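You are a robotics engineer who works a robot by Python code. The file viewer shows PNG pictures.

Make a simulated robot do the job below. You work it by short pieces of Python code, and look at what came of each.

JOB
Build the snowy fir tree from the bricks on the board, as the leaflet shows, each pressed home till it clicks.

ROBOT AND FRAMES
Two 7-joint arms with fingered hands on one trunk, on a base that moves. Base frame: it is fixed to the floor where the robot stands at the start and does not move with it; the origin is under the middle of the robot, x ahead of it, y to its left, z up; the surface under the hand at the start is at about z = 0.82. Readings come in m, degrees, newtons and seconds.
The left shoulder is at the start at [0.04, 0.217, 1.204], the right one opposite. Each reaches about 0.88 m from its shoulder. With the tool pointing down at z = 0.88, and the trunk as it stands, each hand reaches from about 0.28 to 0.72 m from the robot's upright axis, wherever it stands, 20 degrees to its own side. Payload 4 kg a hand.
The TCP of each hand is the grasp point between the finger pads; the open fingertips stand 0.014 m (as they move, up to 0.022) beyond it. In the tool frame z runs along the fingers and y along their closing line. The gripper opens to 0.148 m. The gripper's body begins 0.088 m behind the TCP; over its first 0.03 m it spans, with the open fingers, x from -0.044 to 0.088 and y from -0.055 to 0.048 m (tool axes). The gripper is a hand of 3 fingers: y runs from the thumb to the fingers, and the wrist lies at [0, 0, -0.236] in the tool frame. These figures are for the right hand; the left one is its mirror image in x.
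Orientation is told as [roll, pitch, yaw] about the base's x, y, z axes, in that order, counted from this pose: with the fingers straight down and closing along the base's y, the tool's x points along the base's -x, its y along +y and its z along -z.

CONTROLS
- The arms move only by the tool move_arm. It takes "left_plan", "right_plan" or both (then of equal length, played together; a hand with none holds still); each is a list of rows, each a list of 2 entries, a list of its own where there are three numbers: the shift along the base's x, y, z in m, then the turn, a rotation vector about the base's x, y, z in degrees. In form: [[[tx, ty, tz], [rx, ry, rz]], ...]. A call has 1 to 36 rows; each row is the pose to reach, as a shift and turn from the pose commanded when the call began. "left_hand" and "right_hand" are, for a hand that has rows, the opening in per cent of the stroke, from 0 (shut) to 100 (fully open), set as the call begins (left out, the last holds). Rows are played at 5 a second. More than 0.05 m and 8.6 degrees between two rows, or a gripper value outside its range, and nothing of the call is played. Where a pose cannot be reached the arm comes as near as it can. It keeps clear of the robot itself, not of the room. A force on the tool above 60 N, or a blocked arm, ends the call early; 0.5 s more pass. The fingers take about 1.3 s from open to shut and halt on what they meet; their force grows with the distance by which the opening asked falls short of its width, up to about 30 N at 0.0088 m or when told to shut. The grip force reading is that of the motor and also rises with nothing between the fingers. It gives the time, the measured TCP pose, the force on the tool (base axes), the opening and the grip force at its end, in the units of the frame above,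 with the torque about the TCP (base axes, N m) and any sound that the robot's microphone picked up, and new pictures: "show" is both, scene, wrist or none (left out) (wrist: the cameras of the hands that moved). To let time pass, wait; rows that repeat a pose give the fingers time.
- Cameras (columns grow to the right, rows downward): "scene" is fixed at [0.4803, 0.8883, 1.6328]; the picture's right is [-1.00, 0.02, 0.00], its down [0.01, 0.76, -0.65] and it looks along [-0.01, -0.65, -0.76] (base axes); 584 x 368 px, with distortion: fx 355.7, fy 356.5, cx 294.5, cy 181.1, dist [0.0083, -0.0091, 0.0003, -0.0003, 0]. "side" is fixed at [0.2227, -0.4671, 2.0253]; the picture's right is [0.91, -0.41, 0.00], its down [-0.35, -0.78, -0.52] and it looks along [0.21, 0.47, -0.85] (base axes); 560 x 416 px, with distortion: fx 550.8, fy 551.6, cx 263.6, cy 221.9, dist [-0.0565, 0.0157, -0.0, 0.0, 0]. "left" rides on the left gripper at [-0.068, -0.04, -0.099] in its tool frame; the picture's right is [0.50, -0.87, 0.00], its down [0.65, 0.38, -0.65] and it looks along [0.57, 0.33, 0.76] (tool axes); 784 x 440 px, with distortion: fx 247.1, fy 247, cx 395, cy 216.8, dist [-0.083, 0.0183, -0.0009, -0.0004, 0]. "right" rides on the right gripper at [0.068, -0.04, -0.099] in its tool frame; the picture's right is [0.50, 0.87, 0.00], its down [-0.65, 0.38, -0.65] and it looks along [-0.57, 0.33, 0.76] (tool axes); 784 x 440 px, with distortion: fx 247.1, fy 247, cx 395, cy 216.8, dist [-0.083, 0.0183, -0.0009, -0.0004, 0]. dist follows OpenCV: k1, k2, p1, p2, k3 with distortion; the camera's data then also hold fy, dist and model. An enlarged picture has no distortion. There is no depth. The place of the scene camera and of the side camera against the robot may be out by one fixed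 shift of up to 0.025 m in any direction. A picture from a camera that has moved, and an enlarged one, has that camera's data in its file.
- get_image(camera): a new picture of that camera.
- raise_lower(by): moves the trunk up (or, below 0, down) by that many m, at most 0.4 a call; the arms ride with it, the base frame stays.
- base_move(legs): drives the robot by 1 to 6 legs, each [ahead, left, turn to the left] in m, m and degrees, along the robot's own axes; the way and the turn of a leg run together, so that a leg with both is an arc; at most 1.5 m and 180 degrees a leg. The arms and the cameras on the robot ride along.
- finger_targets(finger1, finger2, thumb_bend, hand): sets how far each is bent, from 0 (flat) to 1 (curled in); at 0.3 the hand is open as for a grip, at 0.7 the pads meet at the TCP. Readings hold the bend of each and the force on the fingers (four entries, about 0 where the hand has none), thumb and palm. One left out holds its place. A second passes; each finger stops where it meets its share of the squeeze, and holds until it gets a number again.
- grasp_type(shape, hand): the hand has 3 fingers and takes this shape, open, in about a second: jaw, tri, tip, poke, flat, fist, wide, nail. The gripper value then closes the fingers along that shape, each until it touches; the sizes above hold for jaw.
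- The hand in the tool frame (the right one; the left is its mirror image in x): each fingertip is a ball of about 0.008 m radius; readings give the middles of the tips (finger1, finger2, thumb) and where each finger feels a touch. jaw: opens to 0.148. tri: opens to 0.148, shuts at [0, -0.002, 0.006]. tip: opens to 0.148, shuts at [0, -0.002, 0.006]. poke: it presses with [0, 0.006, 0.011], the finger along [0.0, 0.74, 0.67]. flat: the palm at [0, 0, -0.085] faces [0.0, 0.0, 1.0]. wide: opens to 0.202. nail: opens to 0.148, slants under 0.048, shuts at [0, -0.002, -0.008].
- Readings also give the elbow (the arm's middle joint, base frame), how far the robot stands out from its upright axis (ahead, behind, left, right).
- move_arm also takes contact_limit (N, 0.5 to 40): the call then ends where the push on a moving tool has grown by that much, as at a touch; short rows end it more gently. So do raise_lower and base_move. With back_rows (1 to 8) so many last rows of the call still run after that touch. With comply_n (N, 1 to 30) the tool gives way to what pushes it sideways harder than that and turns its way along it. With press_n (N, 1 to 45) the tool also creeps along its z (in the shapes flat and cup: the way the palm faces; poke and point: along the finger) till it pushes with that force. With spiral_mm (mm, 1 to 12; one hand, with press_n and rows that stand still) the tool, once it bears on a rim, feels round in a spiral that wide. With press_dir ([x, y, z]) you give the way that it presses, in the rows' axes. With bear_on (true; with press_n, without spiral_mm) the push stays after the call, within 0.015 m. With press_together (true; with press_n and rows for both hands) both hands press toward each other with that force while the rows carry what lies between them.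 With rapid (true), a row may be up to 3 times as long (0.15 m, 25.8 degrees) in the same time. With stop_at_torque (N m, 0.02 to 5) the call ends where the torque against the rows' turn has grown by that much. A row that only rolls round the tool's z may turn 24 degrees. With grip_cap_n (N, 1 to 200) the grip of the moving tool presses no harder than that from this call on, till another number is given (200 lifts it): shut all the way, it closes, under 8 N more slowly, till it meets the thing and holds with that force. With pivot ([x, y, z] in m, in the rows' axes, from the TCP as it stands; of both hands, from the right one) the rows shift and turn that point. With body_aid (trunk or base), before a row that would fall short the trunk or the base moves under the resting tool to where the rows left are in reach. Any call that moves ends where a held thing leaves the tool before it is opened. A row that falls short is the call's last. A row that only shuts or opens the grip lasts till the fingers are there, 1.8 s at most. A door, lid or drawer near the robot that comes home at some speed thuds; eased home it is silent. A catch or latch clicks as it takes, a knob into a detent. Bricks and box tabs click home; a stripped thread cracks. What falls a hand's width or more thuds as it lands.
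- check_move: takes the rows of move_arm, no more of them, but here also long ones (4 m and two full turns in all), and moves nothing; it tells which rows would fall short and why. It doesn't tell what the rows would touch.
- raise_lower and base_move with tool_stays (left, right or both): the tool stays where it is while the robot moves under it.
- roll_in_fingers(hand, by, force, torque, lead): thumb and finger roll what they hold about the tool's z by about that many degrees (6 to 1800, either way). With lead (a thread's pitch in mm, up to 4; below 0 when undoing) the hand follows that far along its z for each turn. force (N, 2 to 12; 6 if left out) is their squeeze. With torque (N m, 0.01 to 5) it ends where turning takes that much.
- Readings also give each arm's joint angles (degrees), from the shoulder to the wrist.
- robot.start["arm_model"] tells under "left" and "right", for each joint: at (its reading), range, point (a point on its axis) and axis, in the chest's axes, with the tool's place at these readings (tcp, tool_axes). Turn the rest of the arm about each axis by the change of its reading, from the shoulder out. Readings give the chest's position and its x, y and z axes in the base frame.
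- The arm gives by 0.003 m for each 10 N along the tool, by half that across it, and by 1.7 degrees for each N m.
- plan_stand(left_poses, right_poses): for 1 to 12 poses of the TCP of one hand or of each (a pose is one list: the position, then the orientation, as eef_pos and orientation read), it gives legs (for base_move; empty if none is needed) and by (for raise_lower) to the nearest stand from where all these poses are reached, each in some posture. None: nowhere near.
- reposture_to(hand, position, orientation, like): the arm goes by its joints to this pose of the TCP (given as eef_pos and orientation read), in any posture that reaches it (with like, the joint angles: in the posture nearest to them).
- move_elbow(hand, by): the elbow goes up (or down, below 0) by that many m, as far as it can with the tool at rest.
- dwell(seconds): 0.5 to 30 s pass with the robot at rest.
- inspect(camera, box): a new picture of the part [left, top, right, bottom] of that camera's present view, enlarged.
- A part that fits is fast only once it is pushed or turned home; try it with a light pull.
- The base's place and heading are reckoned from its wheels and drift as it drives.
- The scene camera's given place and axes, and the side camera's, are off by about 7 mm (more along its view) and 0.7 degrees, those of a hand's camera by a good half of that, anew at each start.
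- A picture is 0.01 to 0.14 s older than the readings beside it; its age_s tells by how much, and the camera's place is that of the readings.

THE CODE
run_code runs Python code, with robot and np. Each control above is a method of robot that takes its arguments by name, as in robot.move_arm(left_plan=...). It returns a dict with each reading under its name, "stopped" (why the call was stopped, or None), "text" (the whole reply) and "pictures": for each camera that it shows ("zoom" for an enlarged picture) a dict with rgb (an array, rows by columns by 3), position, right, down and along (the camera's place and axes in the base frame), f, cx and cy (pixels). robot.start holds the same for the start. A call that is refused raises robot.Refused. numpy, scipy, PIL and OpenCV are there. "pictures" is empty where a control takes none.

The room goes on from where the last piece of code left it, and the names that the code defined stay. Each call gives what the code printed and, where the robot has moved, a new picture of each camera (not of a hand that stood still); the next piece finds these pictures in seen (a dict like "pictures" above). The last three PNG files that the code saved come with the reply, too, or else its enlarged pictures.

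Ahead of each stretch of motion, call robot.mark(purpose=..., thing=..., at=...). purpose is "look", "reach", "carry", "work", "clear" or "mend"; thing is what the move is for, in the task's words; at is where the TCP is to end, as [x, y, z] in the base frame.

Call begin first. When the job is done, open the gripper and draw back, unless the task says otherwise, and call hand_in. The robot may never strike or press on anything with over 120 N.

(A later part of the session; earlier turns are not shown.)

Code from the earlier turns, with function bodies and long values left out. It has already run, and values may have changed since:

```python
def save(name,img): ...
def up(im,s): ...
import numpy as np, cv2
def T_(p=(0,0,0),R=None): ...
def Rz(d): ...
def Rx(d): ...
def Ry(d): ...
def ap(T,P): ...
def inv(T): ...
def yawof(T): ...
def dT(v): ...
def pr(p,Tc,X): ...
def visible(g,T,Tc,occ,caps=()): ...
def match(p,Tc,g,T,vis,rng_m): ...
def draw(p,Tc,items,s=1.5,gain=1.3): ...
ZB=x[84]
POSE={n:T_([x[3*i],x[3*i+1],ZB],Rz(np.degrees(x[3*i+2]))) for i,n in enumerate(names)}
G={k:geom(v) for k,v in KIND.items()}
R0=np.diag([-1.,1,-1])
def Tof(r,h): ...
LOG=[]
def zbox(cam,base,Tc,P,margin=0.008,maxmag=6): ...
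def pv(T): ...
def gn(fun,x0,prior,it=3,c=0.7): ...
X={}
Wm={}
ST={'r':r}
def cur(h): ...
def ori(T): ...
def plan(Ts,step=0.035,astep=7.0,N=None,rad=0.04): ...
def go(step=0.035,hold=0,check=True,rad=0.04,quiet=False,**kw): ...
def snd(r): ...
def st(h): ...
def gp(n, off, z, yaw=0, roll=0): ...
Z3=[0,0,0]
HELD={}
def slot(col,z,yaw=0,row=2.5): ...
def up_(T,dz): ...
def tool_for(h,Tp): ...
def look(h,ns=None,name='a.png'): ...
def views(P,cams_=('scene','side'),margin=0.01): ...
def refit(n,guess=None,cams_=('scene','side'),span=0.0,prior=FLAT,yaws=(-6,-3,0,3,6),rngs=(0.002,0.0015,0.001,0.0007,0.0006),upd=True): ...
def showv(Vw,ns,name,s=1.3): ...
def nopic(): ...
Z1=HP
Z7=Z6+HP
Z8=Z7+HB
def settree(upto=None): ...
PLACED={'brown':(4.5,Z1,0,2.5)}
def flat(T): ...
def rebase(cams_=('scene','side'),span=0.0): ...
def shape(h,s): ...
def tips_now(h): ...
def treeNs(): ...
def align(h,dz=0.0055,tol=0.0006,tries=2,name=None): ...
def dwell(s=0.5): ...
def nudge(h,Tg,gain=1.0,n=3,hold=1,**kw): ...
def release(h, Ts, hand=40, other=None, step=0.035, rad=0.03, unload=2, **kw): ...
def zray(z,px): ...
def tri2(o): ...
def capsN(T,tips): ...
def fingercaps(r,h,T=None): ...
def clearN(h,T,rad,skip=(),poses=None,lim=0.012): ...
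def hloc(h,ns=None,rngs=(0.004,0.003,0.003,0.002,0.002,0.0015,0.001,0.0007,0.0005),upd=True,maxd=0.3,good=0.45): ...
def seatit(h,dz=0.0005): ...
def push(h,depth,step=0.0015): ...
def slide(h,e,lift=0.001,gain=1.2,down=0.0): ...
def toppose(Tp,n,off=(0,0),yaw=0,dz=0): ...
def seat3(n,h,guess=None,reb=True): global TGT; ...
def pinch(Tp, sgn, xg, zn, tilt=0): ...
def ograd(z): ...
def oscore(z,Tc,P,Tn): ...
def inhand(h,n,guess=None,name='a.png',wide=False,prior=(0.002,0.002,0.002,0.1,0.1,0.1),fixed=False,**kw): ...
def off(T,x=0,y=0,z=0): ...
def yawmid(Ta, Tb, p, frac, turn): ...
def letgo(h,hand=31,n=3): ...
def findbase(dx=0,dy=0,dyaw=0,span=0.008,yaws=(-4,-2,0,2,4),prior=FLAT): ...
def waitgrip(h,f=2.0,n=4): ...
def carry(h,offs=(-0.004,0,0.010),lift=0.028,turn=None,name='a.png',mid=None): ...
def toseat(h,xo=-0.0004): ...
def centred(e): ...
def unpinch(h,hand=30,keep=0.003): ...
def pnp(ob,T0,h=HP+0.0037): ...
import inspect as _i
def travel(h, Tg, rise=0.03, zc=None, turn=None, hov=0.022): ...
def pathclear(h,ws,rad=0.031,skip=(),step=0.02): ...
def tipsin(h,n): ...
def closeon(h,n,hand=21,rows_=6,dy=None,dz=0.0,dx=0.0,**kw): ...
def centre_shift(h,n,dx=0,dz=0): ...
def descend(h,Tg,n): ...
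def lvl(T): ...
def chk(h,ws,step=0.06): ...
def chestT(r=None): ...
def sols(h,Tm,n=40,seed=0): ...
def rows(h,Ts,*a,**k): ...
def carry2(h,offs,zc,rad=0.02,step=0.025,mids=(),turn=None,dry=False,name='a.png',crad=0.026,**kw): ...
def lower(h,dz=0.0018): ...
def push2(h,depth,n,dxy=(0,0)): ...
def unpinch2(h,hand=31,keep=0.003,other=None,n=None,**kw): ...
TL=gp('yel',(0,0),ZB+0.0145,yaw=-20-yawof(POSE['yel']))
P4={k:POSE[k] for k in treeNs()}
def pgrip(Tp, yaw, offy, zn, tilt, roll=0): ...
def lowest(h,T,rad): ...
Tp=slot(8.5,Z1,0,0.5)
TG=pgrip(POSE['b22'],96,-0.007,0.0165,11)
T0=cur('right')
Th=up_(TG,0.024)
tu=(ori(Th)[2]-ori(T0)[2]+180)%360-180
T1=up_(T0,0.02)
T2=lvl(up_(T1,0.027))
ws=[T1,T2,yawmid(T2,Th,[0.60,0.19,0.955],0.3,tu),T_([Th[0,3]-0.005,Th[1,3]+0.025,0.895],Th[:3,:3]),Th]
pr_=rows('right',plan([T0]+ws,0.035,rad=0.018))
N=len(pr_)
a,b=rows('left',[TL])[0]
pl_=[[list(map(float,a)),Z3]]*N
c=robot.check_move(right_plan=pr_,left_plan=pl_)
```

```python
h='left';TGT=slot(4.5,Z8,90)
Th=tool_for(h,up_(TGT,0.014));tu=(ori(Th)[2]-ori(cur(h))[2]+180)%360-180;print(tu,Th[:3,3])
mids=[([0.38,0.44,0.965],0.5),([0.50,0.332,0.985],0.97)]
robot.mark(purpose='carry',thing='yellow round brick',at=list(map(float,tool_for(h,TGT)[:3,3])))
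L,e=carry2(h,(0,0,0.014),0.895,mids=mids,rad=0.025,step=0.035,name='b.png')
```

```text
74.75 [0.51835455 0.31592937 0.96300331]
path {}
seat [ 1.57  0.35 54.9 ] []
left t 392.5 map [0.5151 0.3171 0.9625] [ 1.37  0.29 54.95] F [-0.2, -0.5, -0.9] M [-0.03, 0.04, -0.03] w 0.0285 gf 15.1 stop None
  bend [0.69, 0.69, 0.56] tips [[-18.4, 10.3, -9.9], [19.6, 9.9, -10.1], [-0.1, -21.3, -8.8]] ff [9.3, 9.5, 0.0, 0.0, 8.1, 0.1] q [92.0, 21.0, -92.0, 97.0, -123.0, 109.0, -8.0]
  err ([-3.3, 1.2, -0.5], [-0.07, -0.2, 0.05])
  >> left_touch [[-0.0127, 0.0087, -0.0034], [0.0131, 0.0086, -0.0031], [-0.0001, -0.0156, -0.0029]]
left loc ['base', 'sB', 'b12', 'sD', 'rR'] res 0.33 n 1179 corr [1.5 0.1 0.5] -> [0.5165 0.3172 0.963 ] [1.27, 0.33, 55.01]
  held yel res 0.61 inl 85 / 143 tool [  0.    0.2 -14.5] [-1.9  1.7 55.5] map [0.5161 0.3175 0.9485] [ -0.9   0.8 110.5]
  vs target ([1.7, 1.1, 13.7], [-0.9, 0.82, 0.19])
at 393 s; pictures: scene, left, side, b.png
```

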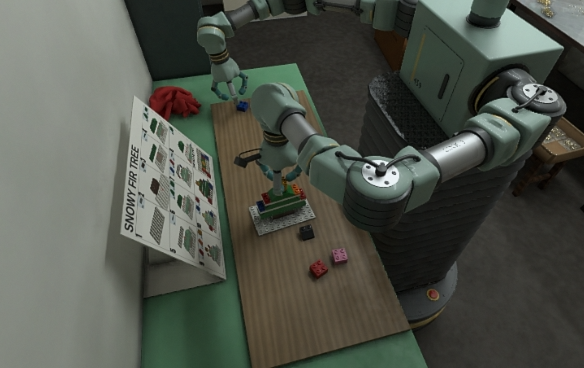

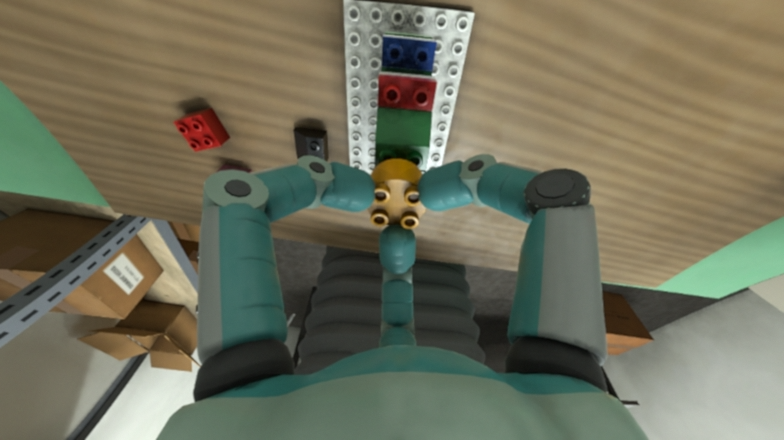

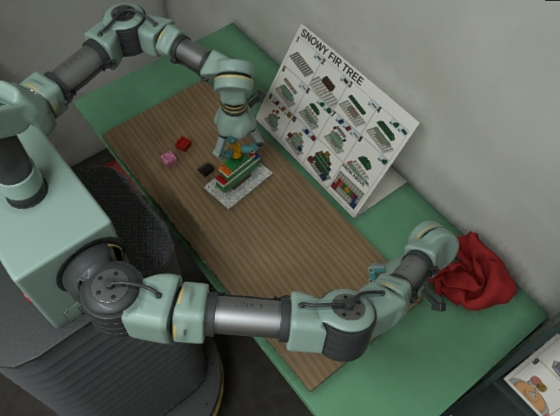

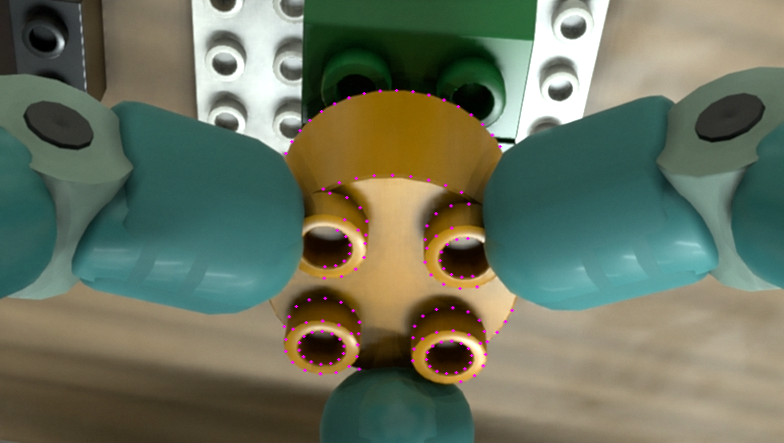

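```python
r=nudge(h,tool_for(h,up_(TGT,0.0065)),1.0,n=4,hold=0)
L,e=look(h,treeNs(),name=None)
Vw,T=refit('yel',cams_=('scene','side','left'),prior=(0.001,0.001,0.001,0.05,0.05,0.05),rngs=(0.001,0.0007,0.0005,0.0004),upd=False)
print('all cams',pv(inv(TGT)@T));showv(Vw,['yel'],'a.png',1.0)
```

```text
nudge [ 1.9 -1.4 -7.3] [ 0.47  1.13 -0.19] F [0.1, -0.1, -0.3] ff [9.3, 9.4, 0.0, 0.1, 8.3, 0.0] None None
left loc ['base', 'sB', 'w26', 'b12', 'sD', 'rR'] res 0.34 n 1111 corr [-1.5 -0.4 -0.7] -> [0.5191 0.3158 0.9561] [2.43, 0.43, 54.97]
  held yel res 0.56 inl 85 / 143 tool [  0.    0.1 -14.5] [-1.9  1.7 55.5] map [0.5185 0.3162 0.9416] [ -0.2  -0.1 110.5]
  vs target ([-0.3, -0.7, 6.8], [-0.2, -0.06, 0.14])
yel fit res 0.35 n 345 d [-0.  -0.1  0.2] [0.3 0.  0.1] sd [0.09 0.11 0.12]
    [0.5185 0.3162 0.9418] [  0.12  -0.03 110.55]
all cams ([-0.3, -0.8, 7.0], [0.12, -0.03, 0.2])
at 394 s; pictures: scene, left, side, a.png
```

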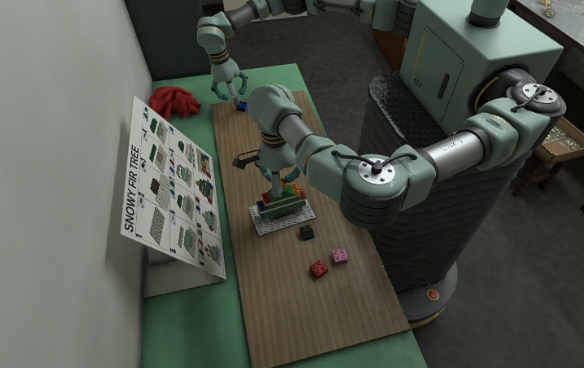

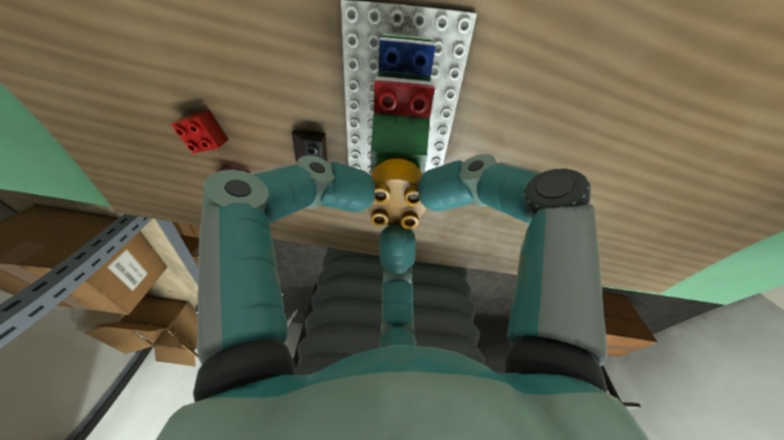

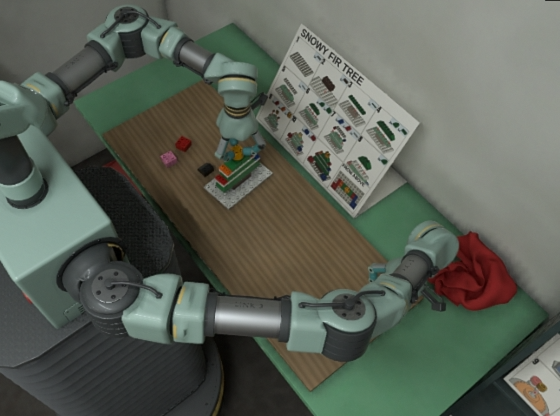

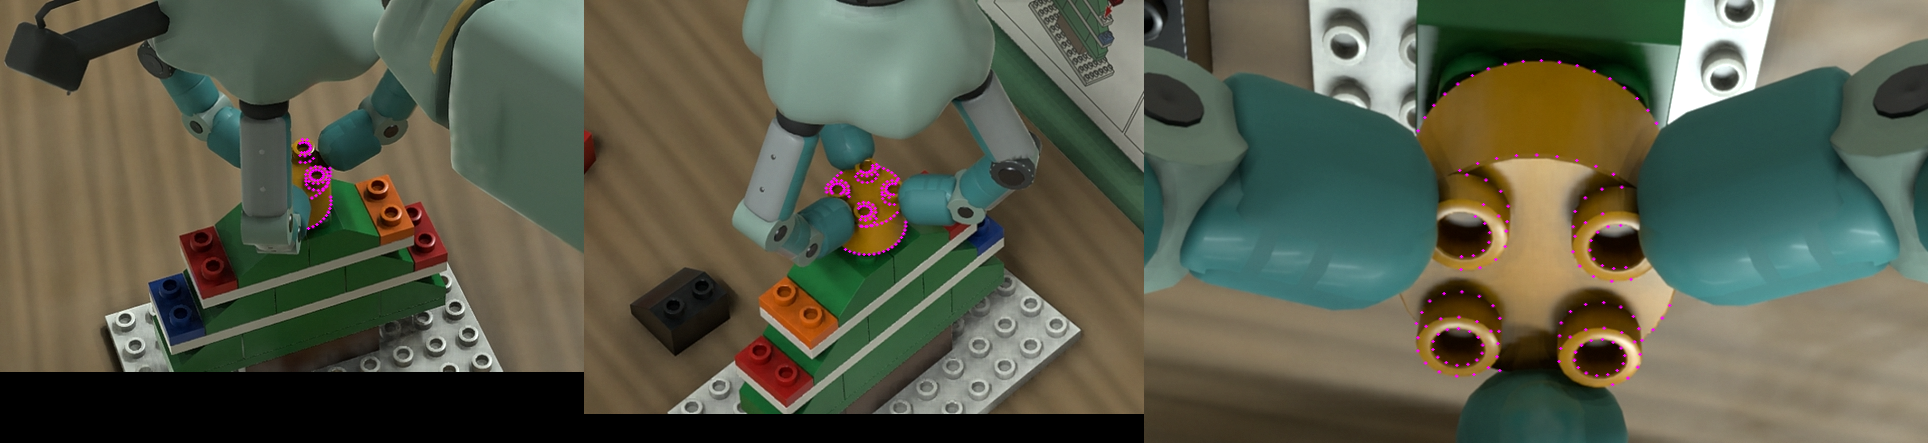

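```python
e=seatit(h,0.0018);print(centred(e));nopic()
```

```text
nudge [-0.7  0.1 -5. ] [-0.12  0.17 -0.13] F [1.6, -0.2, 2.3] ff [9.6, 9.9, 0.0, 0.0, 9.5, 0.0] None None
left loc ['base', 'sB', 'w26', 'b12', 'sD', 'rR'] res 0.35 n 1107 corr [-0.6  0.4 -0.5] -> [0.5187 0.3157 0.9525] [2.53, 0.97, 54.76]
  held yel res 0.8 inl 70 / 140 tool [  0.1   0.4 -14.7] [-2.   1.1 55.7] map [0.5177 0.3162 0.9378] [  0.3  -0.4 110.4]
  vs target ([-0.0, -0.0, 3.1], [0.26, -0.4, 0.07])
True
at 395 s; pictures: scene, left, side, n.png
```

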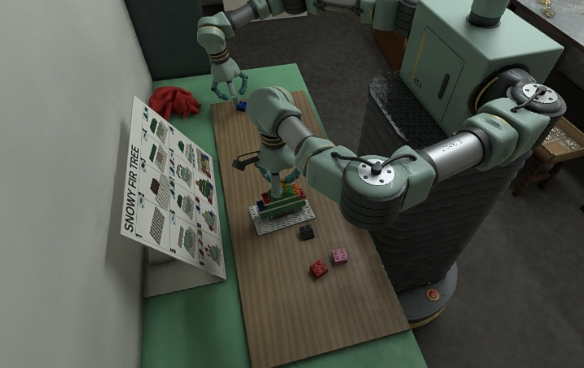

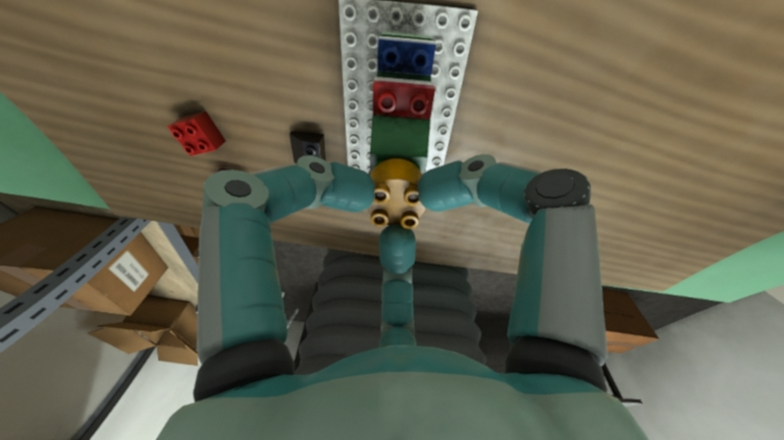

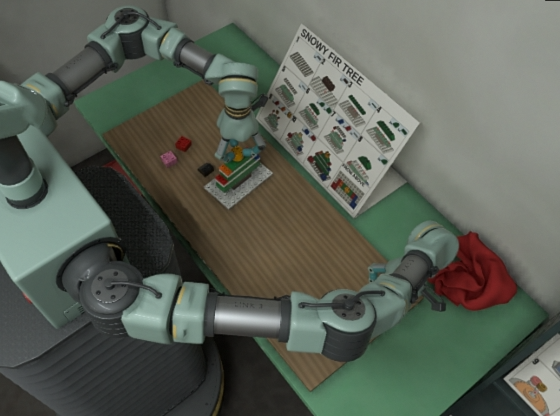

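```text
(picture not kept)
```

```python
robot.mark(purpose='work',thing='yellow round brick',at=list(map(float,tool_for(h,TGT)[:3,3])))
hd=push2(h,0.0115,8,(0.0005,0));print(hd)
L,e=look(h,treeNs(),name='b.png')
```

```text
left t 396.6 map [0.5177 0.3158 0.9468] [ 2.33  0.77 54.66] F [-1.3, 1.0, 17.1] M [-0.02, 0.02, 0.03] w 0.0303 gf 15.7 stop None
  bend [0.69, 0.69, 0.56] tips [[-18.4, 10.3, -9.9], [18.2, 10.8, -10.7], [0.3, -19.6, -9.9]] ff [14.8, 15.2, 0.1, 0.0, 11.8, 0.0] q [90.0, 20.0, -93.0, 95.0, -123.0, 108.0, -10.0]
  >> left_touch [[-0.0123, 0.009, -0.0038], [0.0145, 0.0082, -0.0039], [0.0, -0.0154, -0.0044]]
  >> heard click
click
left loc ['base', 'sB', 'w26', 'b12', 'sD', 'rR'] res 0.36 n 1089 corr [ 1.1 -0.2  1.2] -> [0.5188 0.3155 0.948 ] [2.32, 0.82, 54.79]
  held yel res 0.75 inl 76 / 135 tool [ -0.    0.7 -13.6] [-2.4  1.5 55.7] map [0.5177 0.3161 0.9344] [ -0.4   0.1 110.5]
  vs target ([-0.1, 0.1, -0.4], [-0.43, 0.07, 0.14])
at 397 s; pictures: scene, left, side, b.png
```

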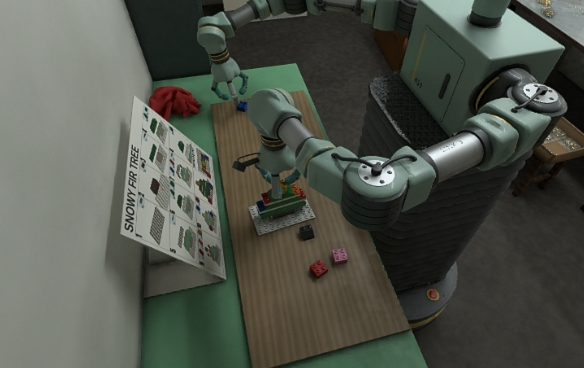

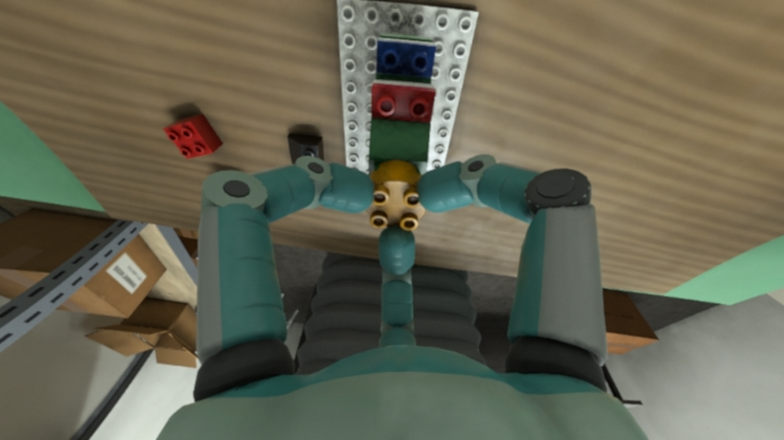

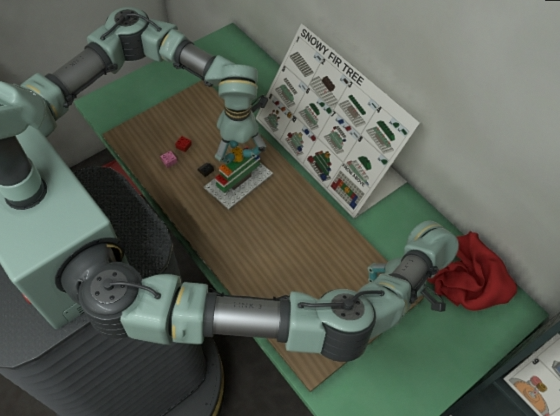

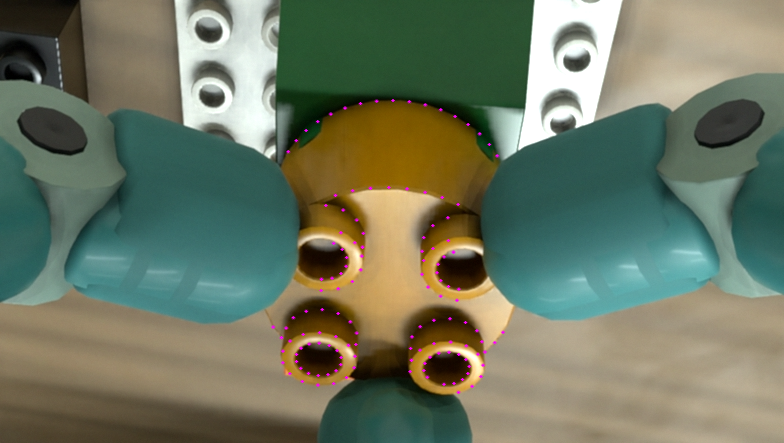

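```python
PLACED['yel']=(4.5,Z8,90,2.5);settree()
hloc('right',['b22']);refit('b22',cams_=('scene','side','right'));hloc('right',['b22'])
TR=pgrip(POSE['b22'],96,-0.007,0.0168,11);print(pv(inv(TR)@cur('right')))
robot.mark(purpose='clear',thing='yellow round brick',at=list(map(float,cur('left')[:3,3])))
r=unpinch2('left',31,keep=0.003,n=8,other=('right',lambda n:descend('right',TR,n),None),grip_cap_n=200)
Vw=findbase(span=0.005,yaws=(-2,-1,0,1,2));hloc('left',treeNs());tipsin('left','yel')
hloc('right',['b22']);tipsin('right','b22');print(pv(inv(TR)@cur('right')));nopic()
```

```text
right loc ['b22'] res 0.39 n 185 corr [-0.7 -0.7 -0.1] -> [ 0.6853 -0.1461  0.8707] [11.08, 0.07, 77.31]
b22 fit res 0.37 n 341 d [ 0. -0. -0.] [-0. -0. -0.] sd [0.05 0.05 0.  ]
    [ 0.6636 -0.14    0.8324] [ -0.    -0.   -18.65]
right loc ['b22'] res 0.4 n 187 corr [-0. -0.  0.] -> [ 0.6853 -0.1462  0.8707] [11.08, 0.06, 77.31]
([1.2, 2.8, -25.1], [-0.08, 0.05, 0.04])
cmd off [-0.1 -0.3 -8.3] rows 8
left t 398.4 map [0.5193 0.3147 0.9448] [ 2.52  0.92 54.89] F [-0.9, 0.5, 0.1] M [0.01, -0.02, -0.01] w 0.0473 gf 0.0 stop None
  bend [0.62, 0.61, 0.5] tips [[-25.3, 16.6, -8.0], [27.0, 16.3, -8.4], [0.7, -30.9, -7.8]] ff [0.0, 0.0, 0.1, 0.0, 0.0, 0.0] q [90.0, 20.0, -93.0, 95.0, -123.0, 108.0, -10.0]
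right t 398.4 map [ 0.6828 -0.1448  0.8432] [11.18  0.06 77.31] F [-0.2, 0.3, 0.0] M [0.03, -0.04, 0.01] w 0.0471 gf 0.2 stop None
  bend [0.62, 0.62, 0.5] tips [[25.9, 14.3, -8.1], [-27.6, 14.9, -8.5], [0.0, -30.6, -6.9]] ff [0.1, 0.0, 0.0, 0.0, 0.0, 0.0] q [85.0, 48.0, -105.0, 60.0, -106.0, 96.0, 8.0]
base fit res 0.15 n 1696 d [ 0.3 -0.5 -0. ] [-0.  -0.  -0.2] sd [0.05 0.06 0.  ]
    [0.5181 0.3159 0.8324] [-0.   -0.   20.17]
left loc ['base', 'sB', 'w26', 'b12', 'sD', 'rR', 'yel'] res 0.41 n 1322 corr [-0.8  1.3 -0.2] -> [0.5185 0.316  0.9446] [2.58, 0.94, 54.63]
tips in yel [[27.8, -12.2, 18.1], [-2.1, 30.8, 19.4], [-26.1, -17.5, 16.2]]
right loc ['b22'] res 0.37 n 213 corr [0.4 0.  1.1] -> [ 0.6833 -0.1448  0.8443] [11.18, 0.06, 77.34]
tips in b22 [[10.4, -25.3, 22.7], [4.3, 27.9, 23.2], [51.3, 5.0, 12.8]]
([0.3, 0.0, 1.2], [-0.18, 0.05, 0.02])
at 398 s; pictures: scene, right, left, side, n.png
```

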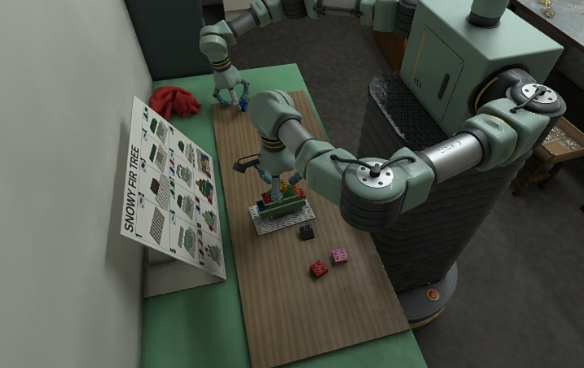

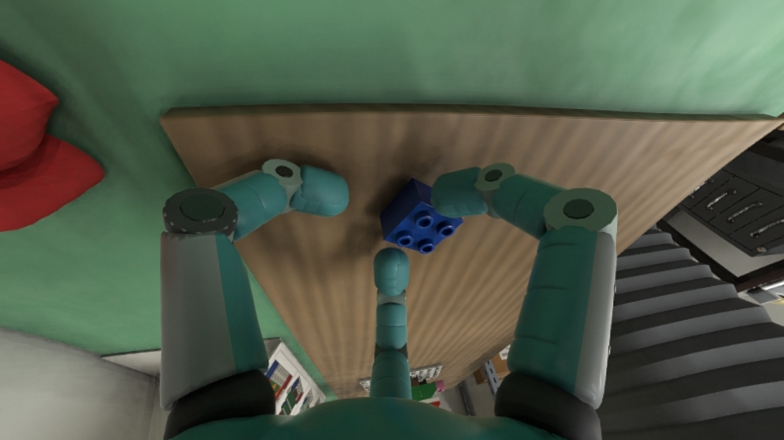

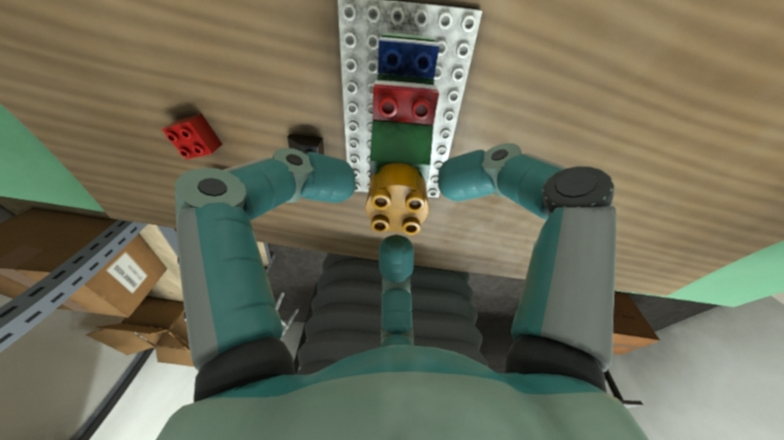

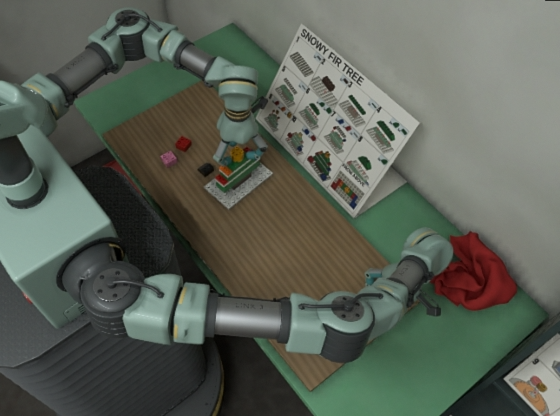

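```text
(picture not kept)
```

```python
TL=pgrip(POSE['r22'],84,-0.0065,0.0168,11)
T0=cur('left');Th=up_(TL,0.026);tu=ori(Th)[2]-ori(T0)[2];print(tu)
T2=lvl(up_(T0,0.036))
wl=[T2,yawmid(T2,Th,[0.48,0.42,0.975],0.45,tu),T_([Th[0,3]+0.004,Th[1,3]-0.005,0.905],Th[:3,:3]),Th]
pathclear('left',wl,0.031,step=0.012)
pl_=rows('left',plan([T0]+wl,0.03,rad=0.018));N=len(pl_)
dR=centre_shift('right','b22',dx=-0.0005,dz=0.0007);pr_=[[list(map(float,dR)),Z3]]*N;print(N,dR)
c=robot.check_move(right_plan=pr_,left_plan=pl_);print(c['text'][:60])
if c['text'].startswith('every row'):
    robot.mark(purpose='reach',thing='red and blue 2x2 bricks',at=list(map(float,TL[:3,3])))
    r=robot.move_arm(right_plan=pr_,left_plan=pl_,right_hand=21,grip_cap_n=200);ST['r']=r;LOG.append(r);st('left');st('right');snd(r)
    rebase()
    im=inhand('right','b22',POSE['b22'],name='a.png',wide=True)
    P4={k:POSE[k] for k in treeNs()}
    TGT=slot(8.5,Z1,-90,0.5);T=tool_for('right',TGT);print(ori(T),clearN('right',T,0.025,poses=P4),lowest('right',T,0.025))
```

```text
64.66
   [0.518 0.316 0.951] 55 [('yel', 2.8, 6)]
   [0.518 0.316 0.963] 55 [('yel', 11.1, 6)]
14 [-0.00057078 -0.00027639  0.0006989 ]
every row is in reach
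left fingertips at the last pose, as n
left t 402.6 map [0.4431 0.4978 0.8721] [ 10.97  -0.18 119.33] F [0.2, 0.1, -0.4] M [-0.01, 0.0, -0.01] w 0.0473 gf 0.0 stop None
  bend [0.62, 0.61, 0.5] tips [[-25.3, 16.6, -8.0], [27.0, 16.3, -8.4], [0.7, -30.9, -7.8]] ff [0.1, 0.0, 0.0, 0.1, 0.1, 0.1] q [76.0, 46.0, -86.0, 97.0, -126.0, 109.0, 30.0]
right t 402.6 map [ 0.6827 -0.1448  0.8467] [11.08  0.16 77.34] F [0.2, -0.3, -0.4] M [0.01, -0.02, 0.01] w 0.0321 gf 0.1 stop None
  bend [0.65, 0.65, 0.55] tips [[21.0, 11.5, -6.9], [-22.2, 12.4, -8.1], [0.4, -24.7, -7.8]] ff [7.9, 7.8, 0.1, 0.0, 0.0, 0.0] q [84.0, 48.0, -105.0, 60.0, -105.0, 95.0, 8.0]
  >> right_touch [[0.0163, 0.0137, -0.0005], [-0.0162, 0.0129, 0.0], None]
base fit res 0.18 n 1146 d [ 0.  -0.2 -0. ] [0. 0. 0.] sd [0.07 0.07 0.  ]
    [0.5182 0.3157 0.8324] [ 0.   0.  20.2]
  held b22 res 0.36 inl 162 / 180 tool [ -0.3  15.9 -15.8] [  0.2 -11.2 -91.7] map [ 0.6644 -0.141   0.8342] [ -0.3  -0.1 -14.3]
[11.19 -0.13 21.87] [('base', 10.8, 0), ('brown', 6.8, 1), ('g28', 4.7, 1), ('g24', 3.2, 1), ('sB', 7.5, 1), ('w28', 2.0, 2), ('g22', 1.3, 2), ('sF', 3.5, 2), ('w26', 6.8, 2), ('sD', 9.5, 2)] 0.009650732133434814
at 403 s; pictures: scene, right, left, side, a.png
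```

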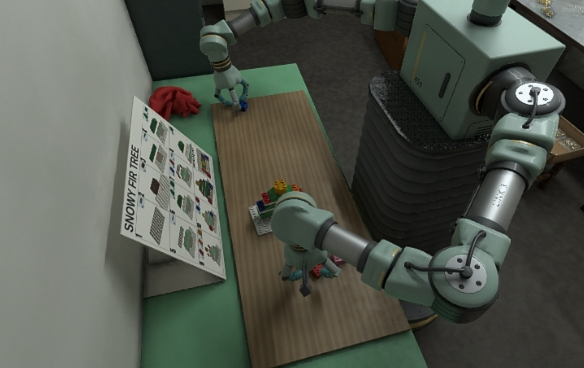

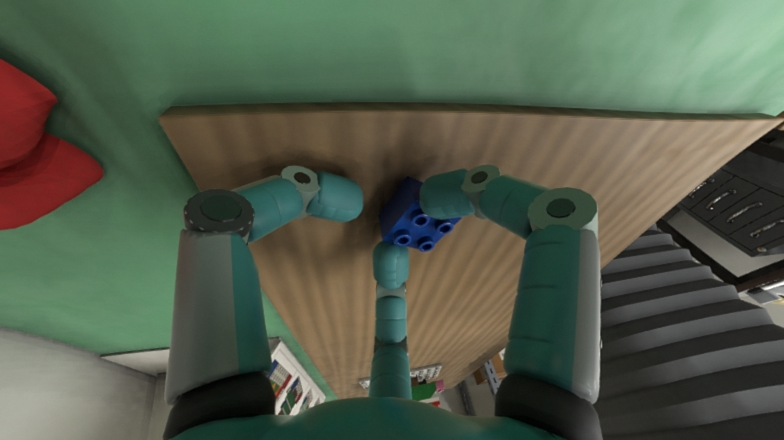

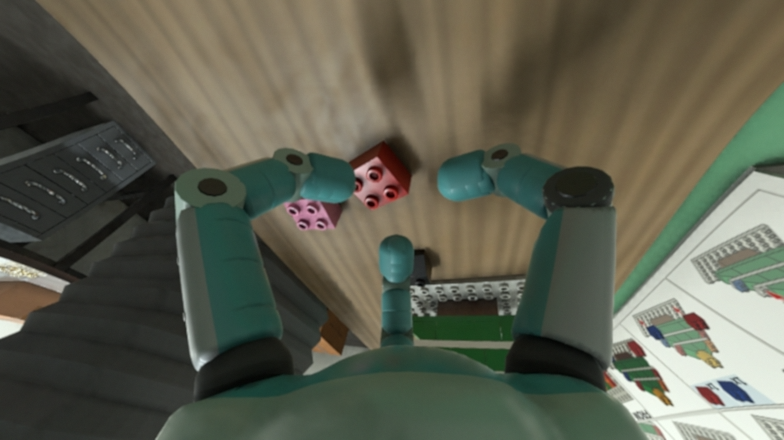

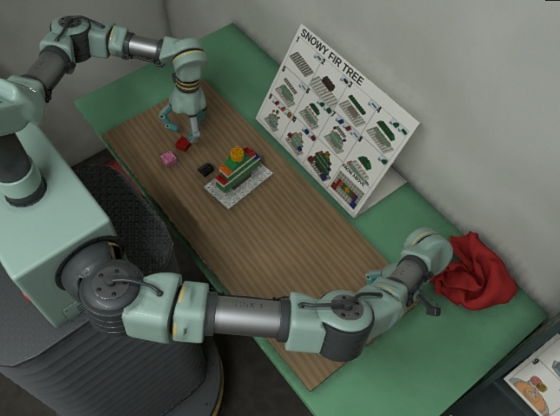

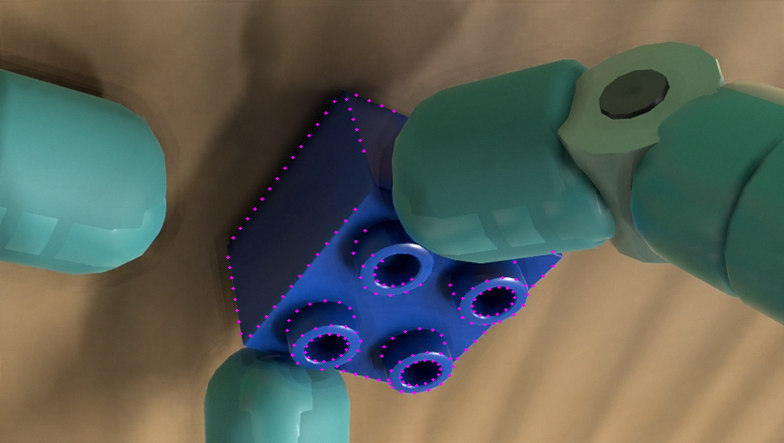

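```python
h='right'
Th=tool_for(h,off(TGT,0.008,0,0.009));tu=(ori(Th)[2]-ori(cur(h))[2]+180)%360-180;print(tu,Th[:3,3])
T0=cur(h);ty=POSE['base'][:3,1]
ws=[up_(T0,0.035),yawmid(T0,Th,[0.645,0.06,0.895],0.6,tu),T_(Th[:3,3]-0.035*ty+[0,0,0.014],Th[:3,:3]),Th]
pathclear(h,ws,0.025,skip=('b22',),step=0.015)
robot.mark(purpose='carry',thing='blue 2x2 brick',at=list(map(float,tool_for(h,TGT)[:3,3])))
r=go(right=ws,rad=0.025,step=0.03,hold=1)
rebase();TGT=slot(8.5,Z1,-90,0.5)
L,e=look(h,treeNs(),name='b.png')
T=tool_for('right',TGT);print(ori(T),clearN('right',T,0.025,poses={k:POSE[k] for k in treeNs()}))
```

```text
-55.47 [0.59924885 0.2831025  0.86021938]
   [0.599 0.283 0.86 ] 22 [('w28', 11.3, 1), ('g24', 11.9, 1), ('w26', 10.4, 2), ('g22', 9.3, 2), ('sF', 10.7, 2)]
right t 408.0 map [0.598  0.2828 0.8603] [10.9  -0.2  22.34] F [-0.4, 0.2, -0.5] M [0.0, 0.0, -0.02] w 0.0321 gf 0.2 stop None
  bend [0.65, 0.65, 0.55] tips [[22.0, 12.4, -7.5], [-22.2, 12.4, -8.1], [0.4, -24.7, -7.8]] ff [18.8, 18.8, 0.1, 0.1, 0.0, 0.0] q [79.0, 12.0, -91.0, 71.0, -119.0, 89.0, 115.0]
  err ([-1.3, -0.3, 0.1], [-0.24, -0.17, 0.47])
  >> right_touch [[0.0163, 0.0142, 0.0006], [-0.0168, 0.0134, 0.0], None]
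base fit res 0.18 n 985 d [-0.  0. -0.] [0. 0. 0.] sd [0.07 0.08 0.  ]
    [0.5182 0.3157 0.8324] [ 0.    0.   20.21]
right loc ['base', 'brown', 'g28', 'g24', 'sB', 'sE', 'w28', 'sA', 'b12', 'sC', 'sD'] res 0.56 n 858 corr [ 1.4  0.8 -2.1] -> [0.5993 0.2836 0.8581] [10.98, -0.14, 22.27]
  held b22 res 0.3 inl 166 / 188 tool [ -0.2  15.7 -15.1] [ -0.3 -10.7 -92.1] map [0.5922 0.3004 0.8463] [ -0.6   0.3 -69.8]
  vs target ([7.9, 0.2, 7.5], [-0.6, 0.31, -0.03])
[10.65 -0.73 22.31] [('base', 10.0, 0), ('brown', 6.0, 1), ('g28', 4.3, 1), ('g24', 2.7, 1), ('sB', 7.5, 1), ('w28', 1.3, 2), ('g22', 0.9, 2), ('sF', 3.5, 2), ('w26', 7.0, 2), ('sD', 9.5, 2)]
at 408 s; pictures: scene, right, side, b.png
```

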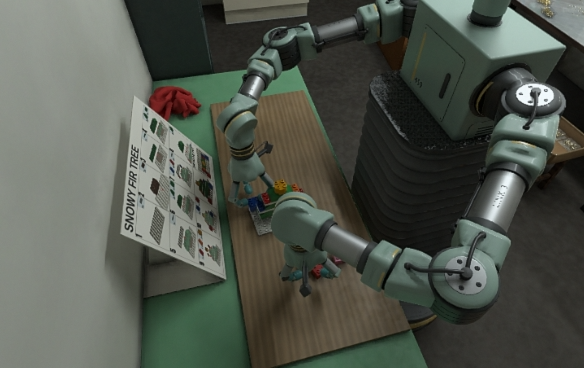

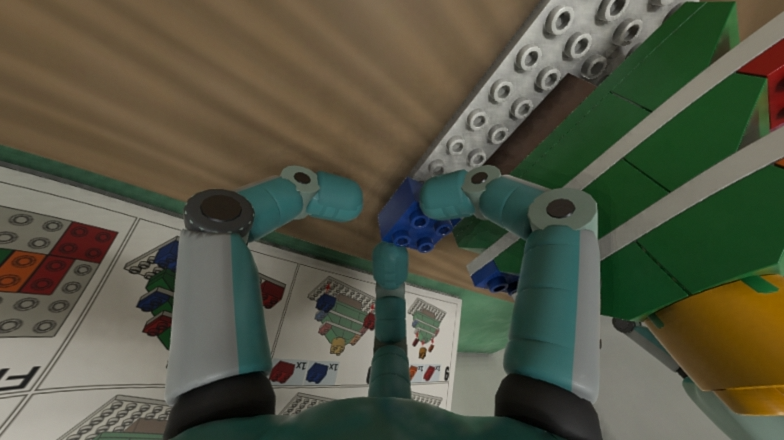

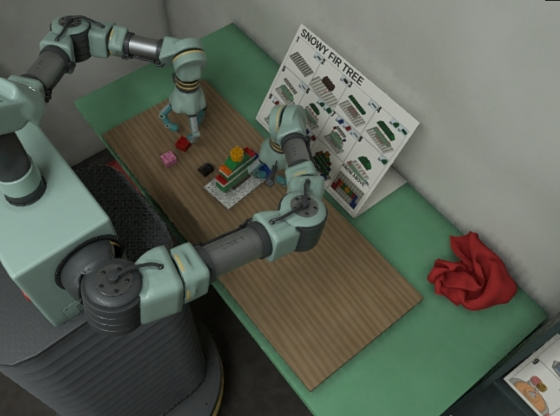

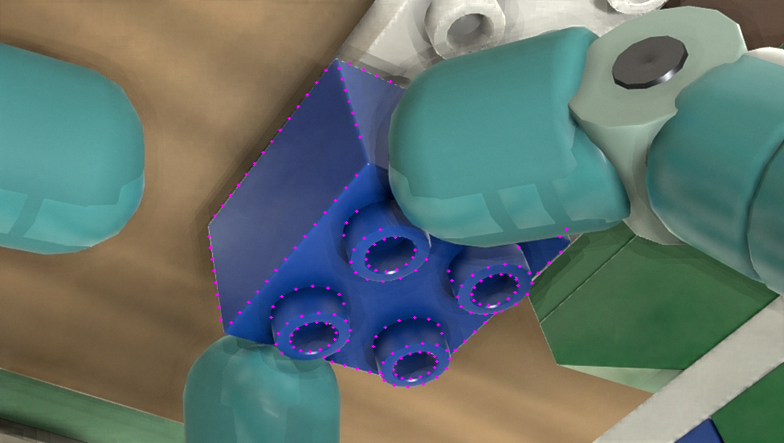

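```python
T=cur(h);caps=capsN(T,np.array(ST['r'][h+'_fingertips']))
Pk=np.array([p for a,b,q in caps[:3] for p in (a,b)])
Vw=views(np.vstack([Pk,ap(POSE['b22'],G['b22']['P'])]),('scene','side'),0.02)
ims=[]
for z,Tc in Vw:
    pts=[]
    for a,b,q in caps[:3]:
        for c in (a,b):
            v=c-Tc[:3,3];v/=np.linalg.norm(v);e1=np.cross(v,[0,0,1]);e1/=np.linalg.norm(e1);e2=np.cross(v,e1)
            pts+=[c+(q-0.002)*(np.cos(t)*e1+np.sin(t)*e2) for t in np.linspace(0,6.28,30)]
    ims.append(draw(z,Tc,[(np.array(pts),(255,255,0))],1.5))
H=max(i.shape[0] for i in ims);save('a.png',np.hstack([np.pad(i,((0,H-i.shape[0]),(0,0),(0,0))) for i in ims]))
print((ap(inv(POSE['base']),Pk)*1e3).round(1))
z=robot.inspect(camera='right',box=[440,120,700,420])['pictures']['zoom']['rgb'];save('c.png',up(z,1.5) if False else z)
```

```text
[[ 42.6 -48.2  35.5]
 [ 22.4 -38.   39.6]
 [ 22.4 -38.   39.6]
 [  8.5 -35.9  68.1]
 [  8.5 -35.9  68.1]
 [ 33.6 -58.8 117.5]]
at 408 s; pictures: a.png, c.png
```

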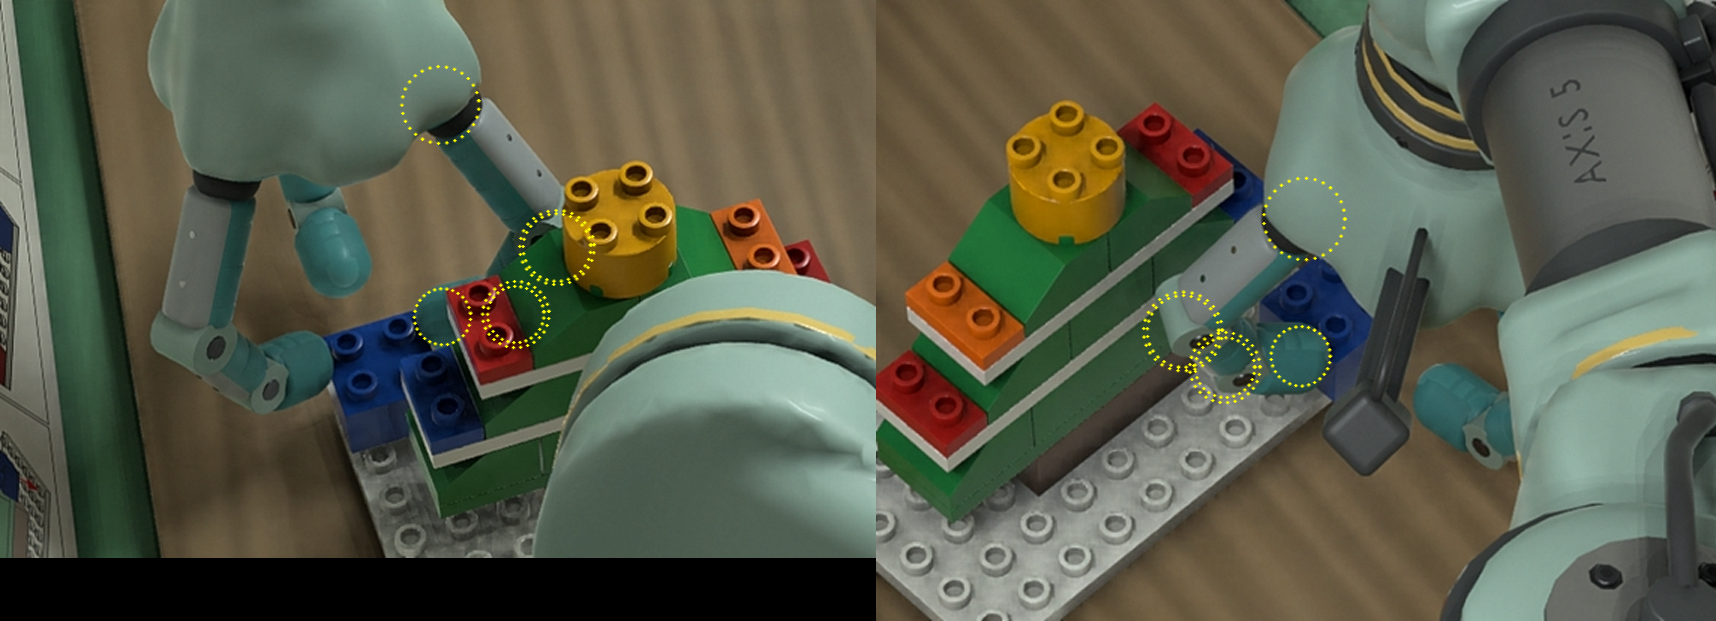

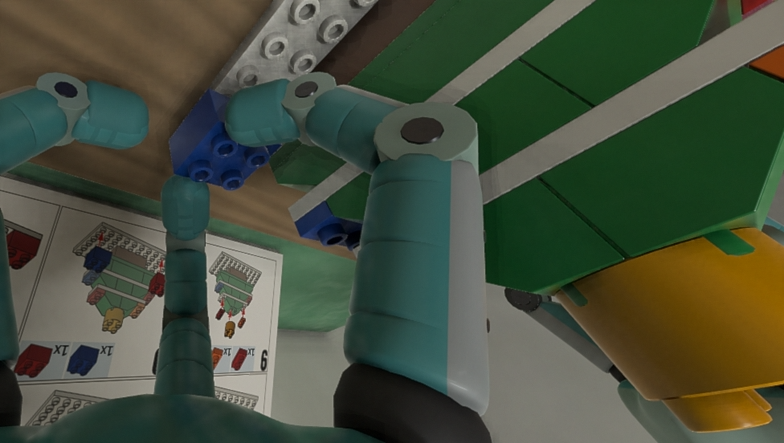

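```python
LEAN=T_([0,0,0],Rz(1.0)@Ry(1.5))
r=nudge(h,tool_for(h,off(TGT,0.0007,0,0.0062)@LEAN),1.0,n=4,hold=0)
rebase();TGT=slot(8.5,Z1,-90,0.5)
L,e=look(h,treeNs(),name=None);print(clearN('right',cur(h),0.025,poses={k:POSE[k] for k in treeNs()},lim=0.005));nopic()
```

```text
nudge [-2.4  6.6 -1.7] [ 1.32 -0.14  1.03] F [0.0, 0.6, 0.1] ff [21.1, 21.1, 0.0, 0.0, 0.0, 0.0] None None
base fit res 0.17 n 914 d [ 0.  0. -0.] [0. 0. 0.] sd [0.07 0.08 0.  ]
    [0.5182 0.3157 0.8324] [ 0.    0.   20.22]
right loc ['brown', 'g28', 'g24', 'sB', 'sE', 'sA', 'b12', 'sC', 'sD'] res 1.02 n 436 corr [-0.8 -0.3  0.3] -> [0.597 0.29  0.857] [12.18, -0.91, 23.12]
  held b22 res 0.35 inl 155 / 188 tool [ -0.1  15.9 -15.2] [ -0.1 -10.4 -92.3] map [0.5897 0.3073 0.8455] [  0.3   1.8 -69.1]
  vs target ([0.7, 0.2, 6.7], [0.29, 1.8, 0.66])
[('g22', 4.1, 2)]
at 409 s; pictures: scene, right, side, n.png
```

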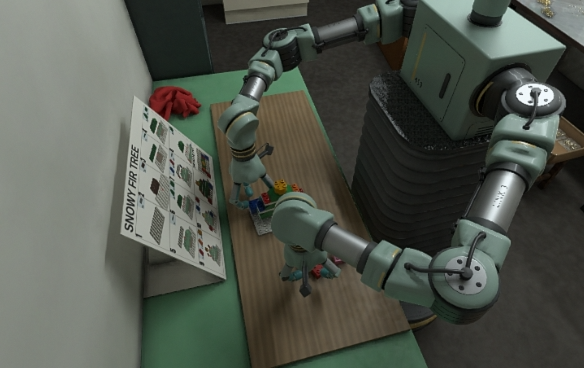

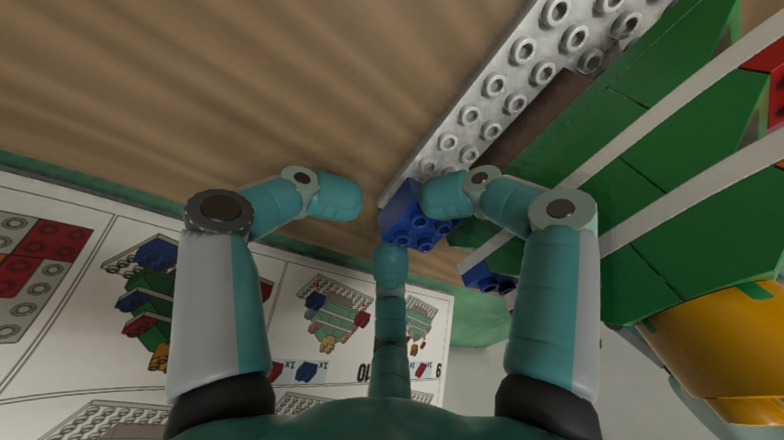

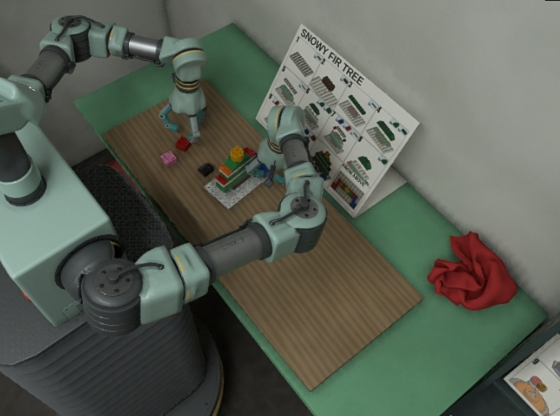

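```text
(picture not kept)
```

```python
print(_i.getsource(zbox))
def hloc2(h,ns,centre,R=0.075,rngs=(0.002,0.0015,0.001,0.0007,0.0005),upd=True,name=None):
    base=robot.get_image(camera=h)['pictures'][h];T0=cur(h);Tc=T0@X[h];caps=fingercaps(ST['r'],h);Vs=[]
    for n in ns:
        v=visible(G[n],POSE[n],Tc,[(G[m],POSE[m]) for m in POSE if m!=n],caps);P=ap(POSE[n],G[n]['P'])
        Q=ap(inv(Tc),P);v=v&(np.linalg.norm(P-centre,axis=1)<R)&(Q[:,2]>0.03)&(abs(Q[:,0]/Q[:,2])<1.3)&(abs(Q[:,1]/Q[:,2])<0.8)
        if v.sum()<15: continue
        z=zbox(h,base,Tc,P[v],0.005)
        if z: Vs.append((n,z,v))
    x=np.zeros(6)
    for rg in rngs:
        M=[(n,z,match(z,T0@dT(x)@X[h],G[n],POSE[n],v,rg)) for n,z,v in Vs];M=[m for m in M if m[2]]
        def fun(x):
            Tc=T0@dT(x)@X[h]
            return (np.concatenate([((pr(z,Tc,ap(POSE[n],G[n]['P'][m['idx']]))-m['q'])*m['nr']).sum(1) for n,z,m in M]),np.concatenate([m['w'] for n,z,m in M])/16)
        x,res,cov=gn(fun,x,np.array([0.003]*3+[0.003,0.003,0.005]))
    T=T0@dT(x);print(h,'loc2',[(n,len(m['idx'])) for n,z,m in M],'res',np.median(abs(res)).round(2),'corr',((T[:3,3]-T0[:3,3])*1e3).round(1),ori(T).tolist())
    if upd: Wm[h]=T@inv(Tof(ST['r'],h))
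    if name:
        n,z,v=Vs[0];save(name,draw(z,T@X[h],[(ap(POSE[n],G[n]['P'][v]),(255,0,255))],1.3))
def look2(h,name=None,name2=None):
    n=HELD[h][0];POSE[n]=cur(h)@HELD[h][1]
    hloc2(h,treeNs(),TGT[:3,3],name=name2);inhand(h,n,name=name)
    e=inv(TGT)@POSE[n];print('  vs target',pv(e));return e
e=look2(h,name2='b.png')
Vw,T=refit('b22',cams_=('scene','side'),prior=(0.001,0.001,0.001,0.02,0.02,0.02),rngs=(0.001,0.0007,0.0005,0.0004),upd=False);print('fixed cams',pv(inv(TGT)@T))
```

```text
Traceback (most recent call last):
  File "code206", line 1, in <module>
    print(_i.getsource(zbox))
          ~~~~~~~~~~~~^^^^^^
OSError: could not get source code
at 409 s; pictures: none, as the robot has not moved
```

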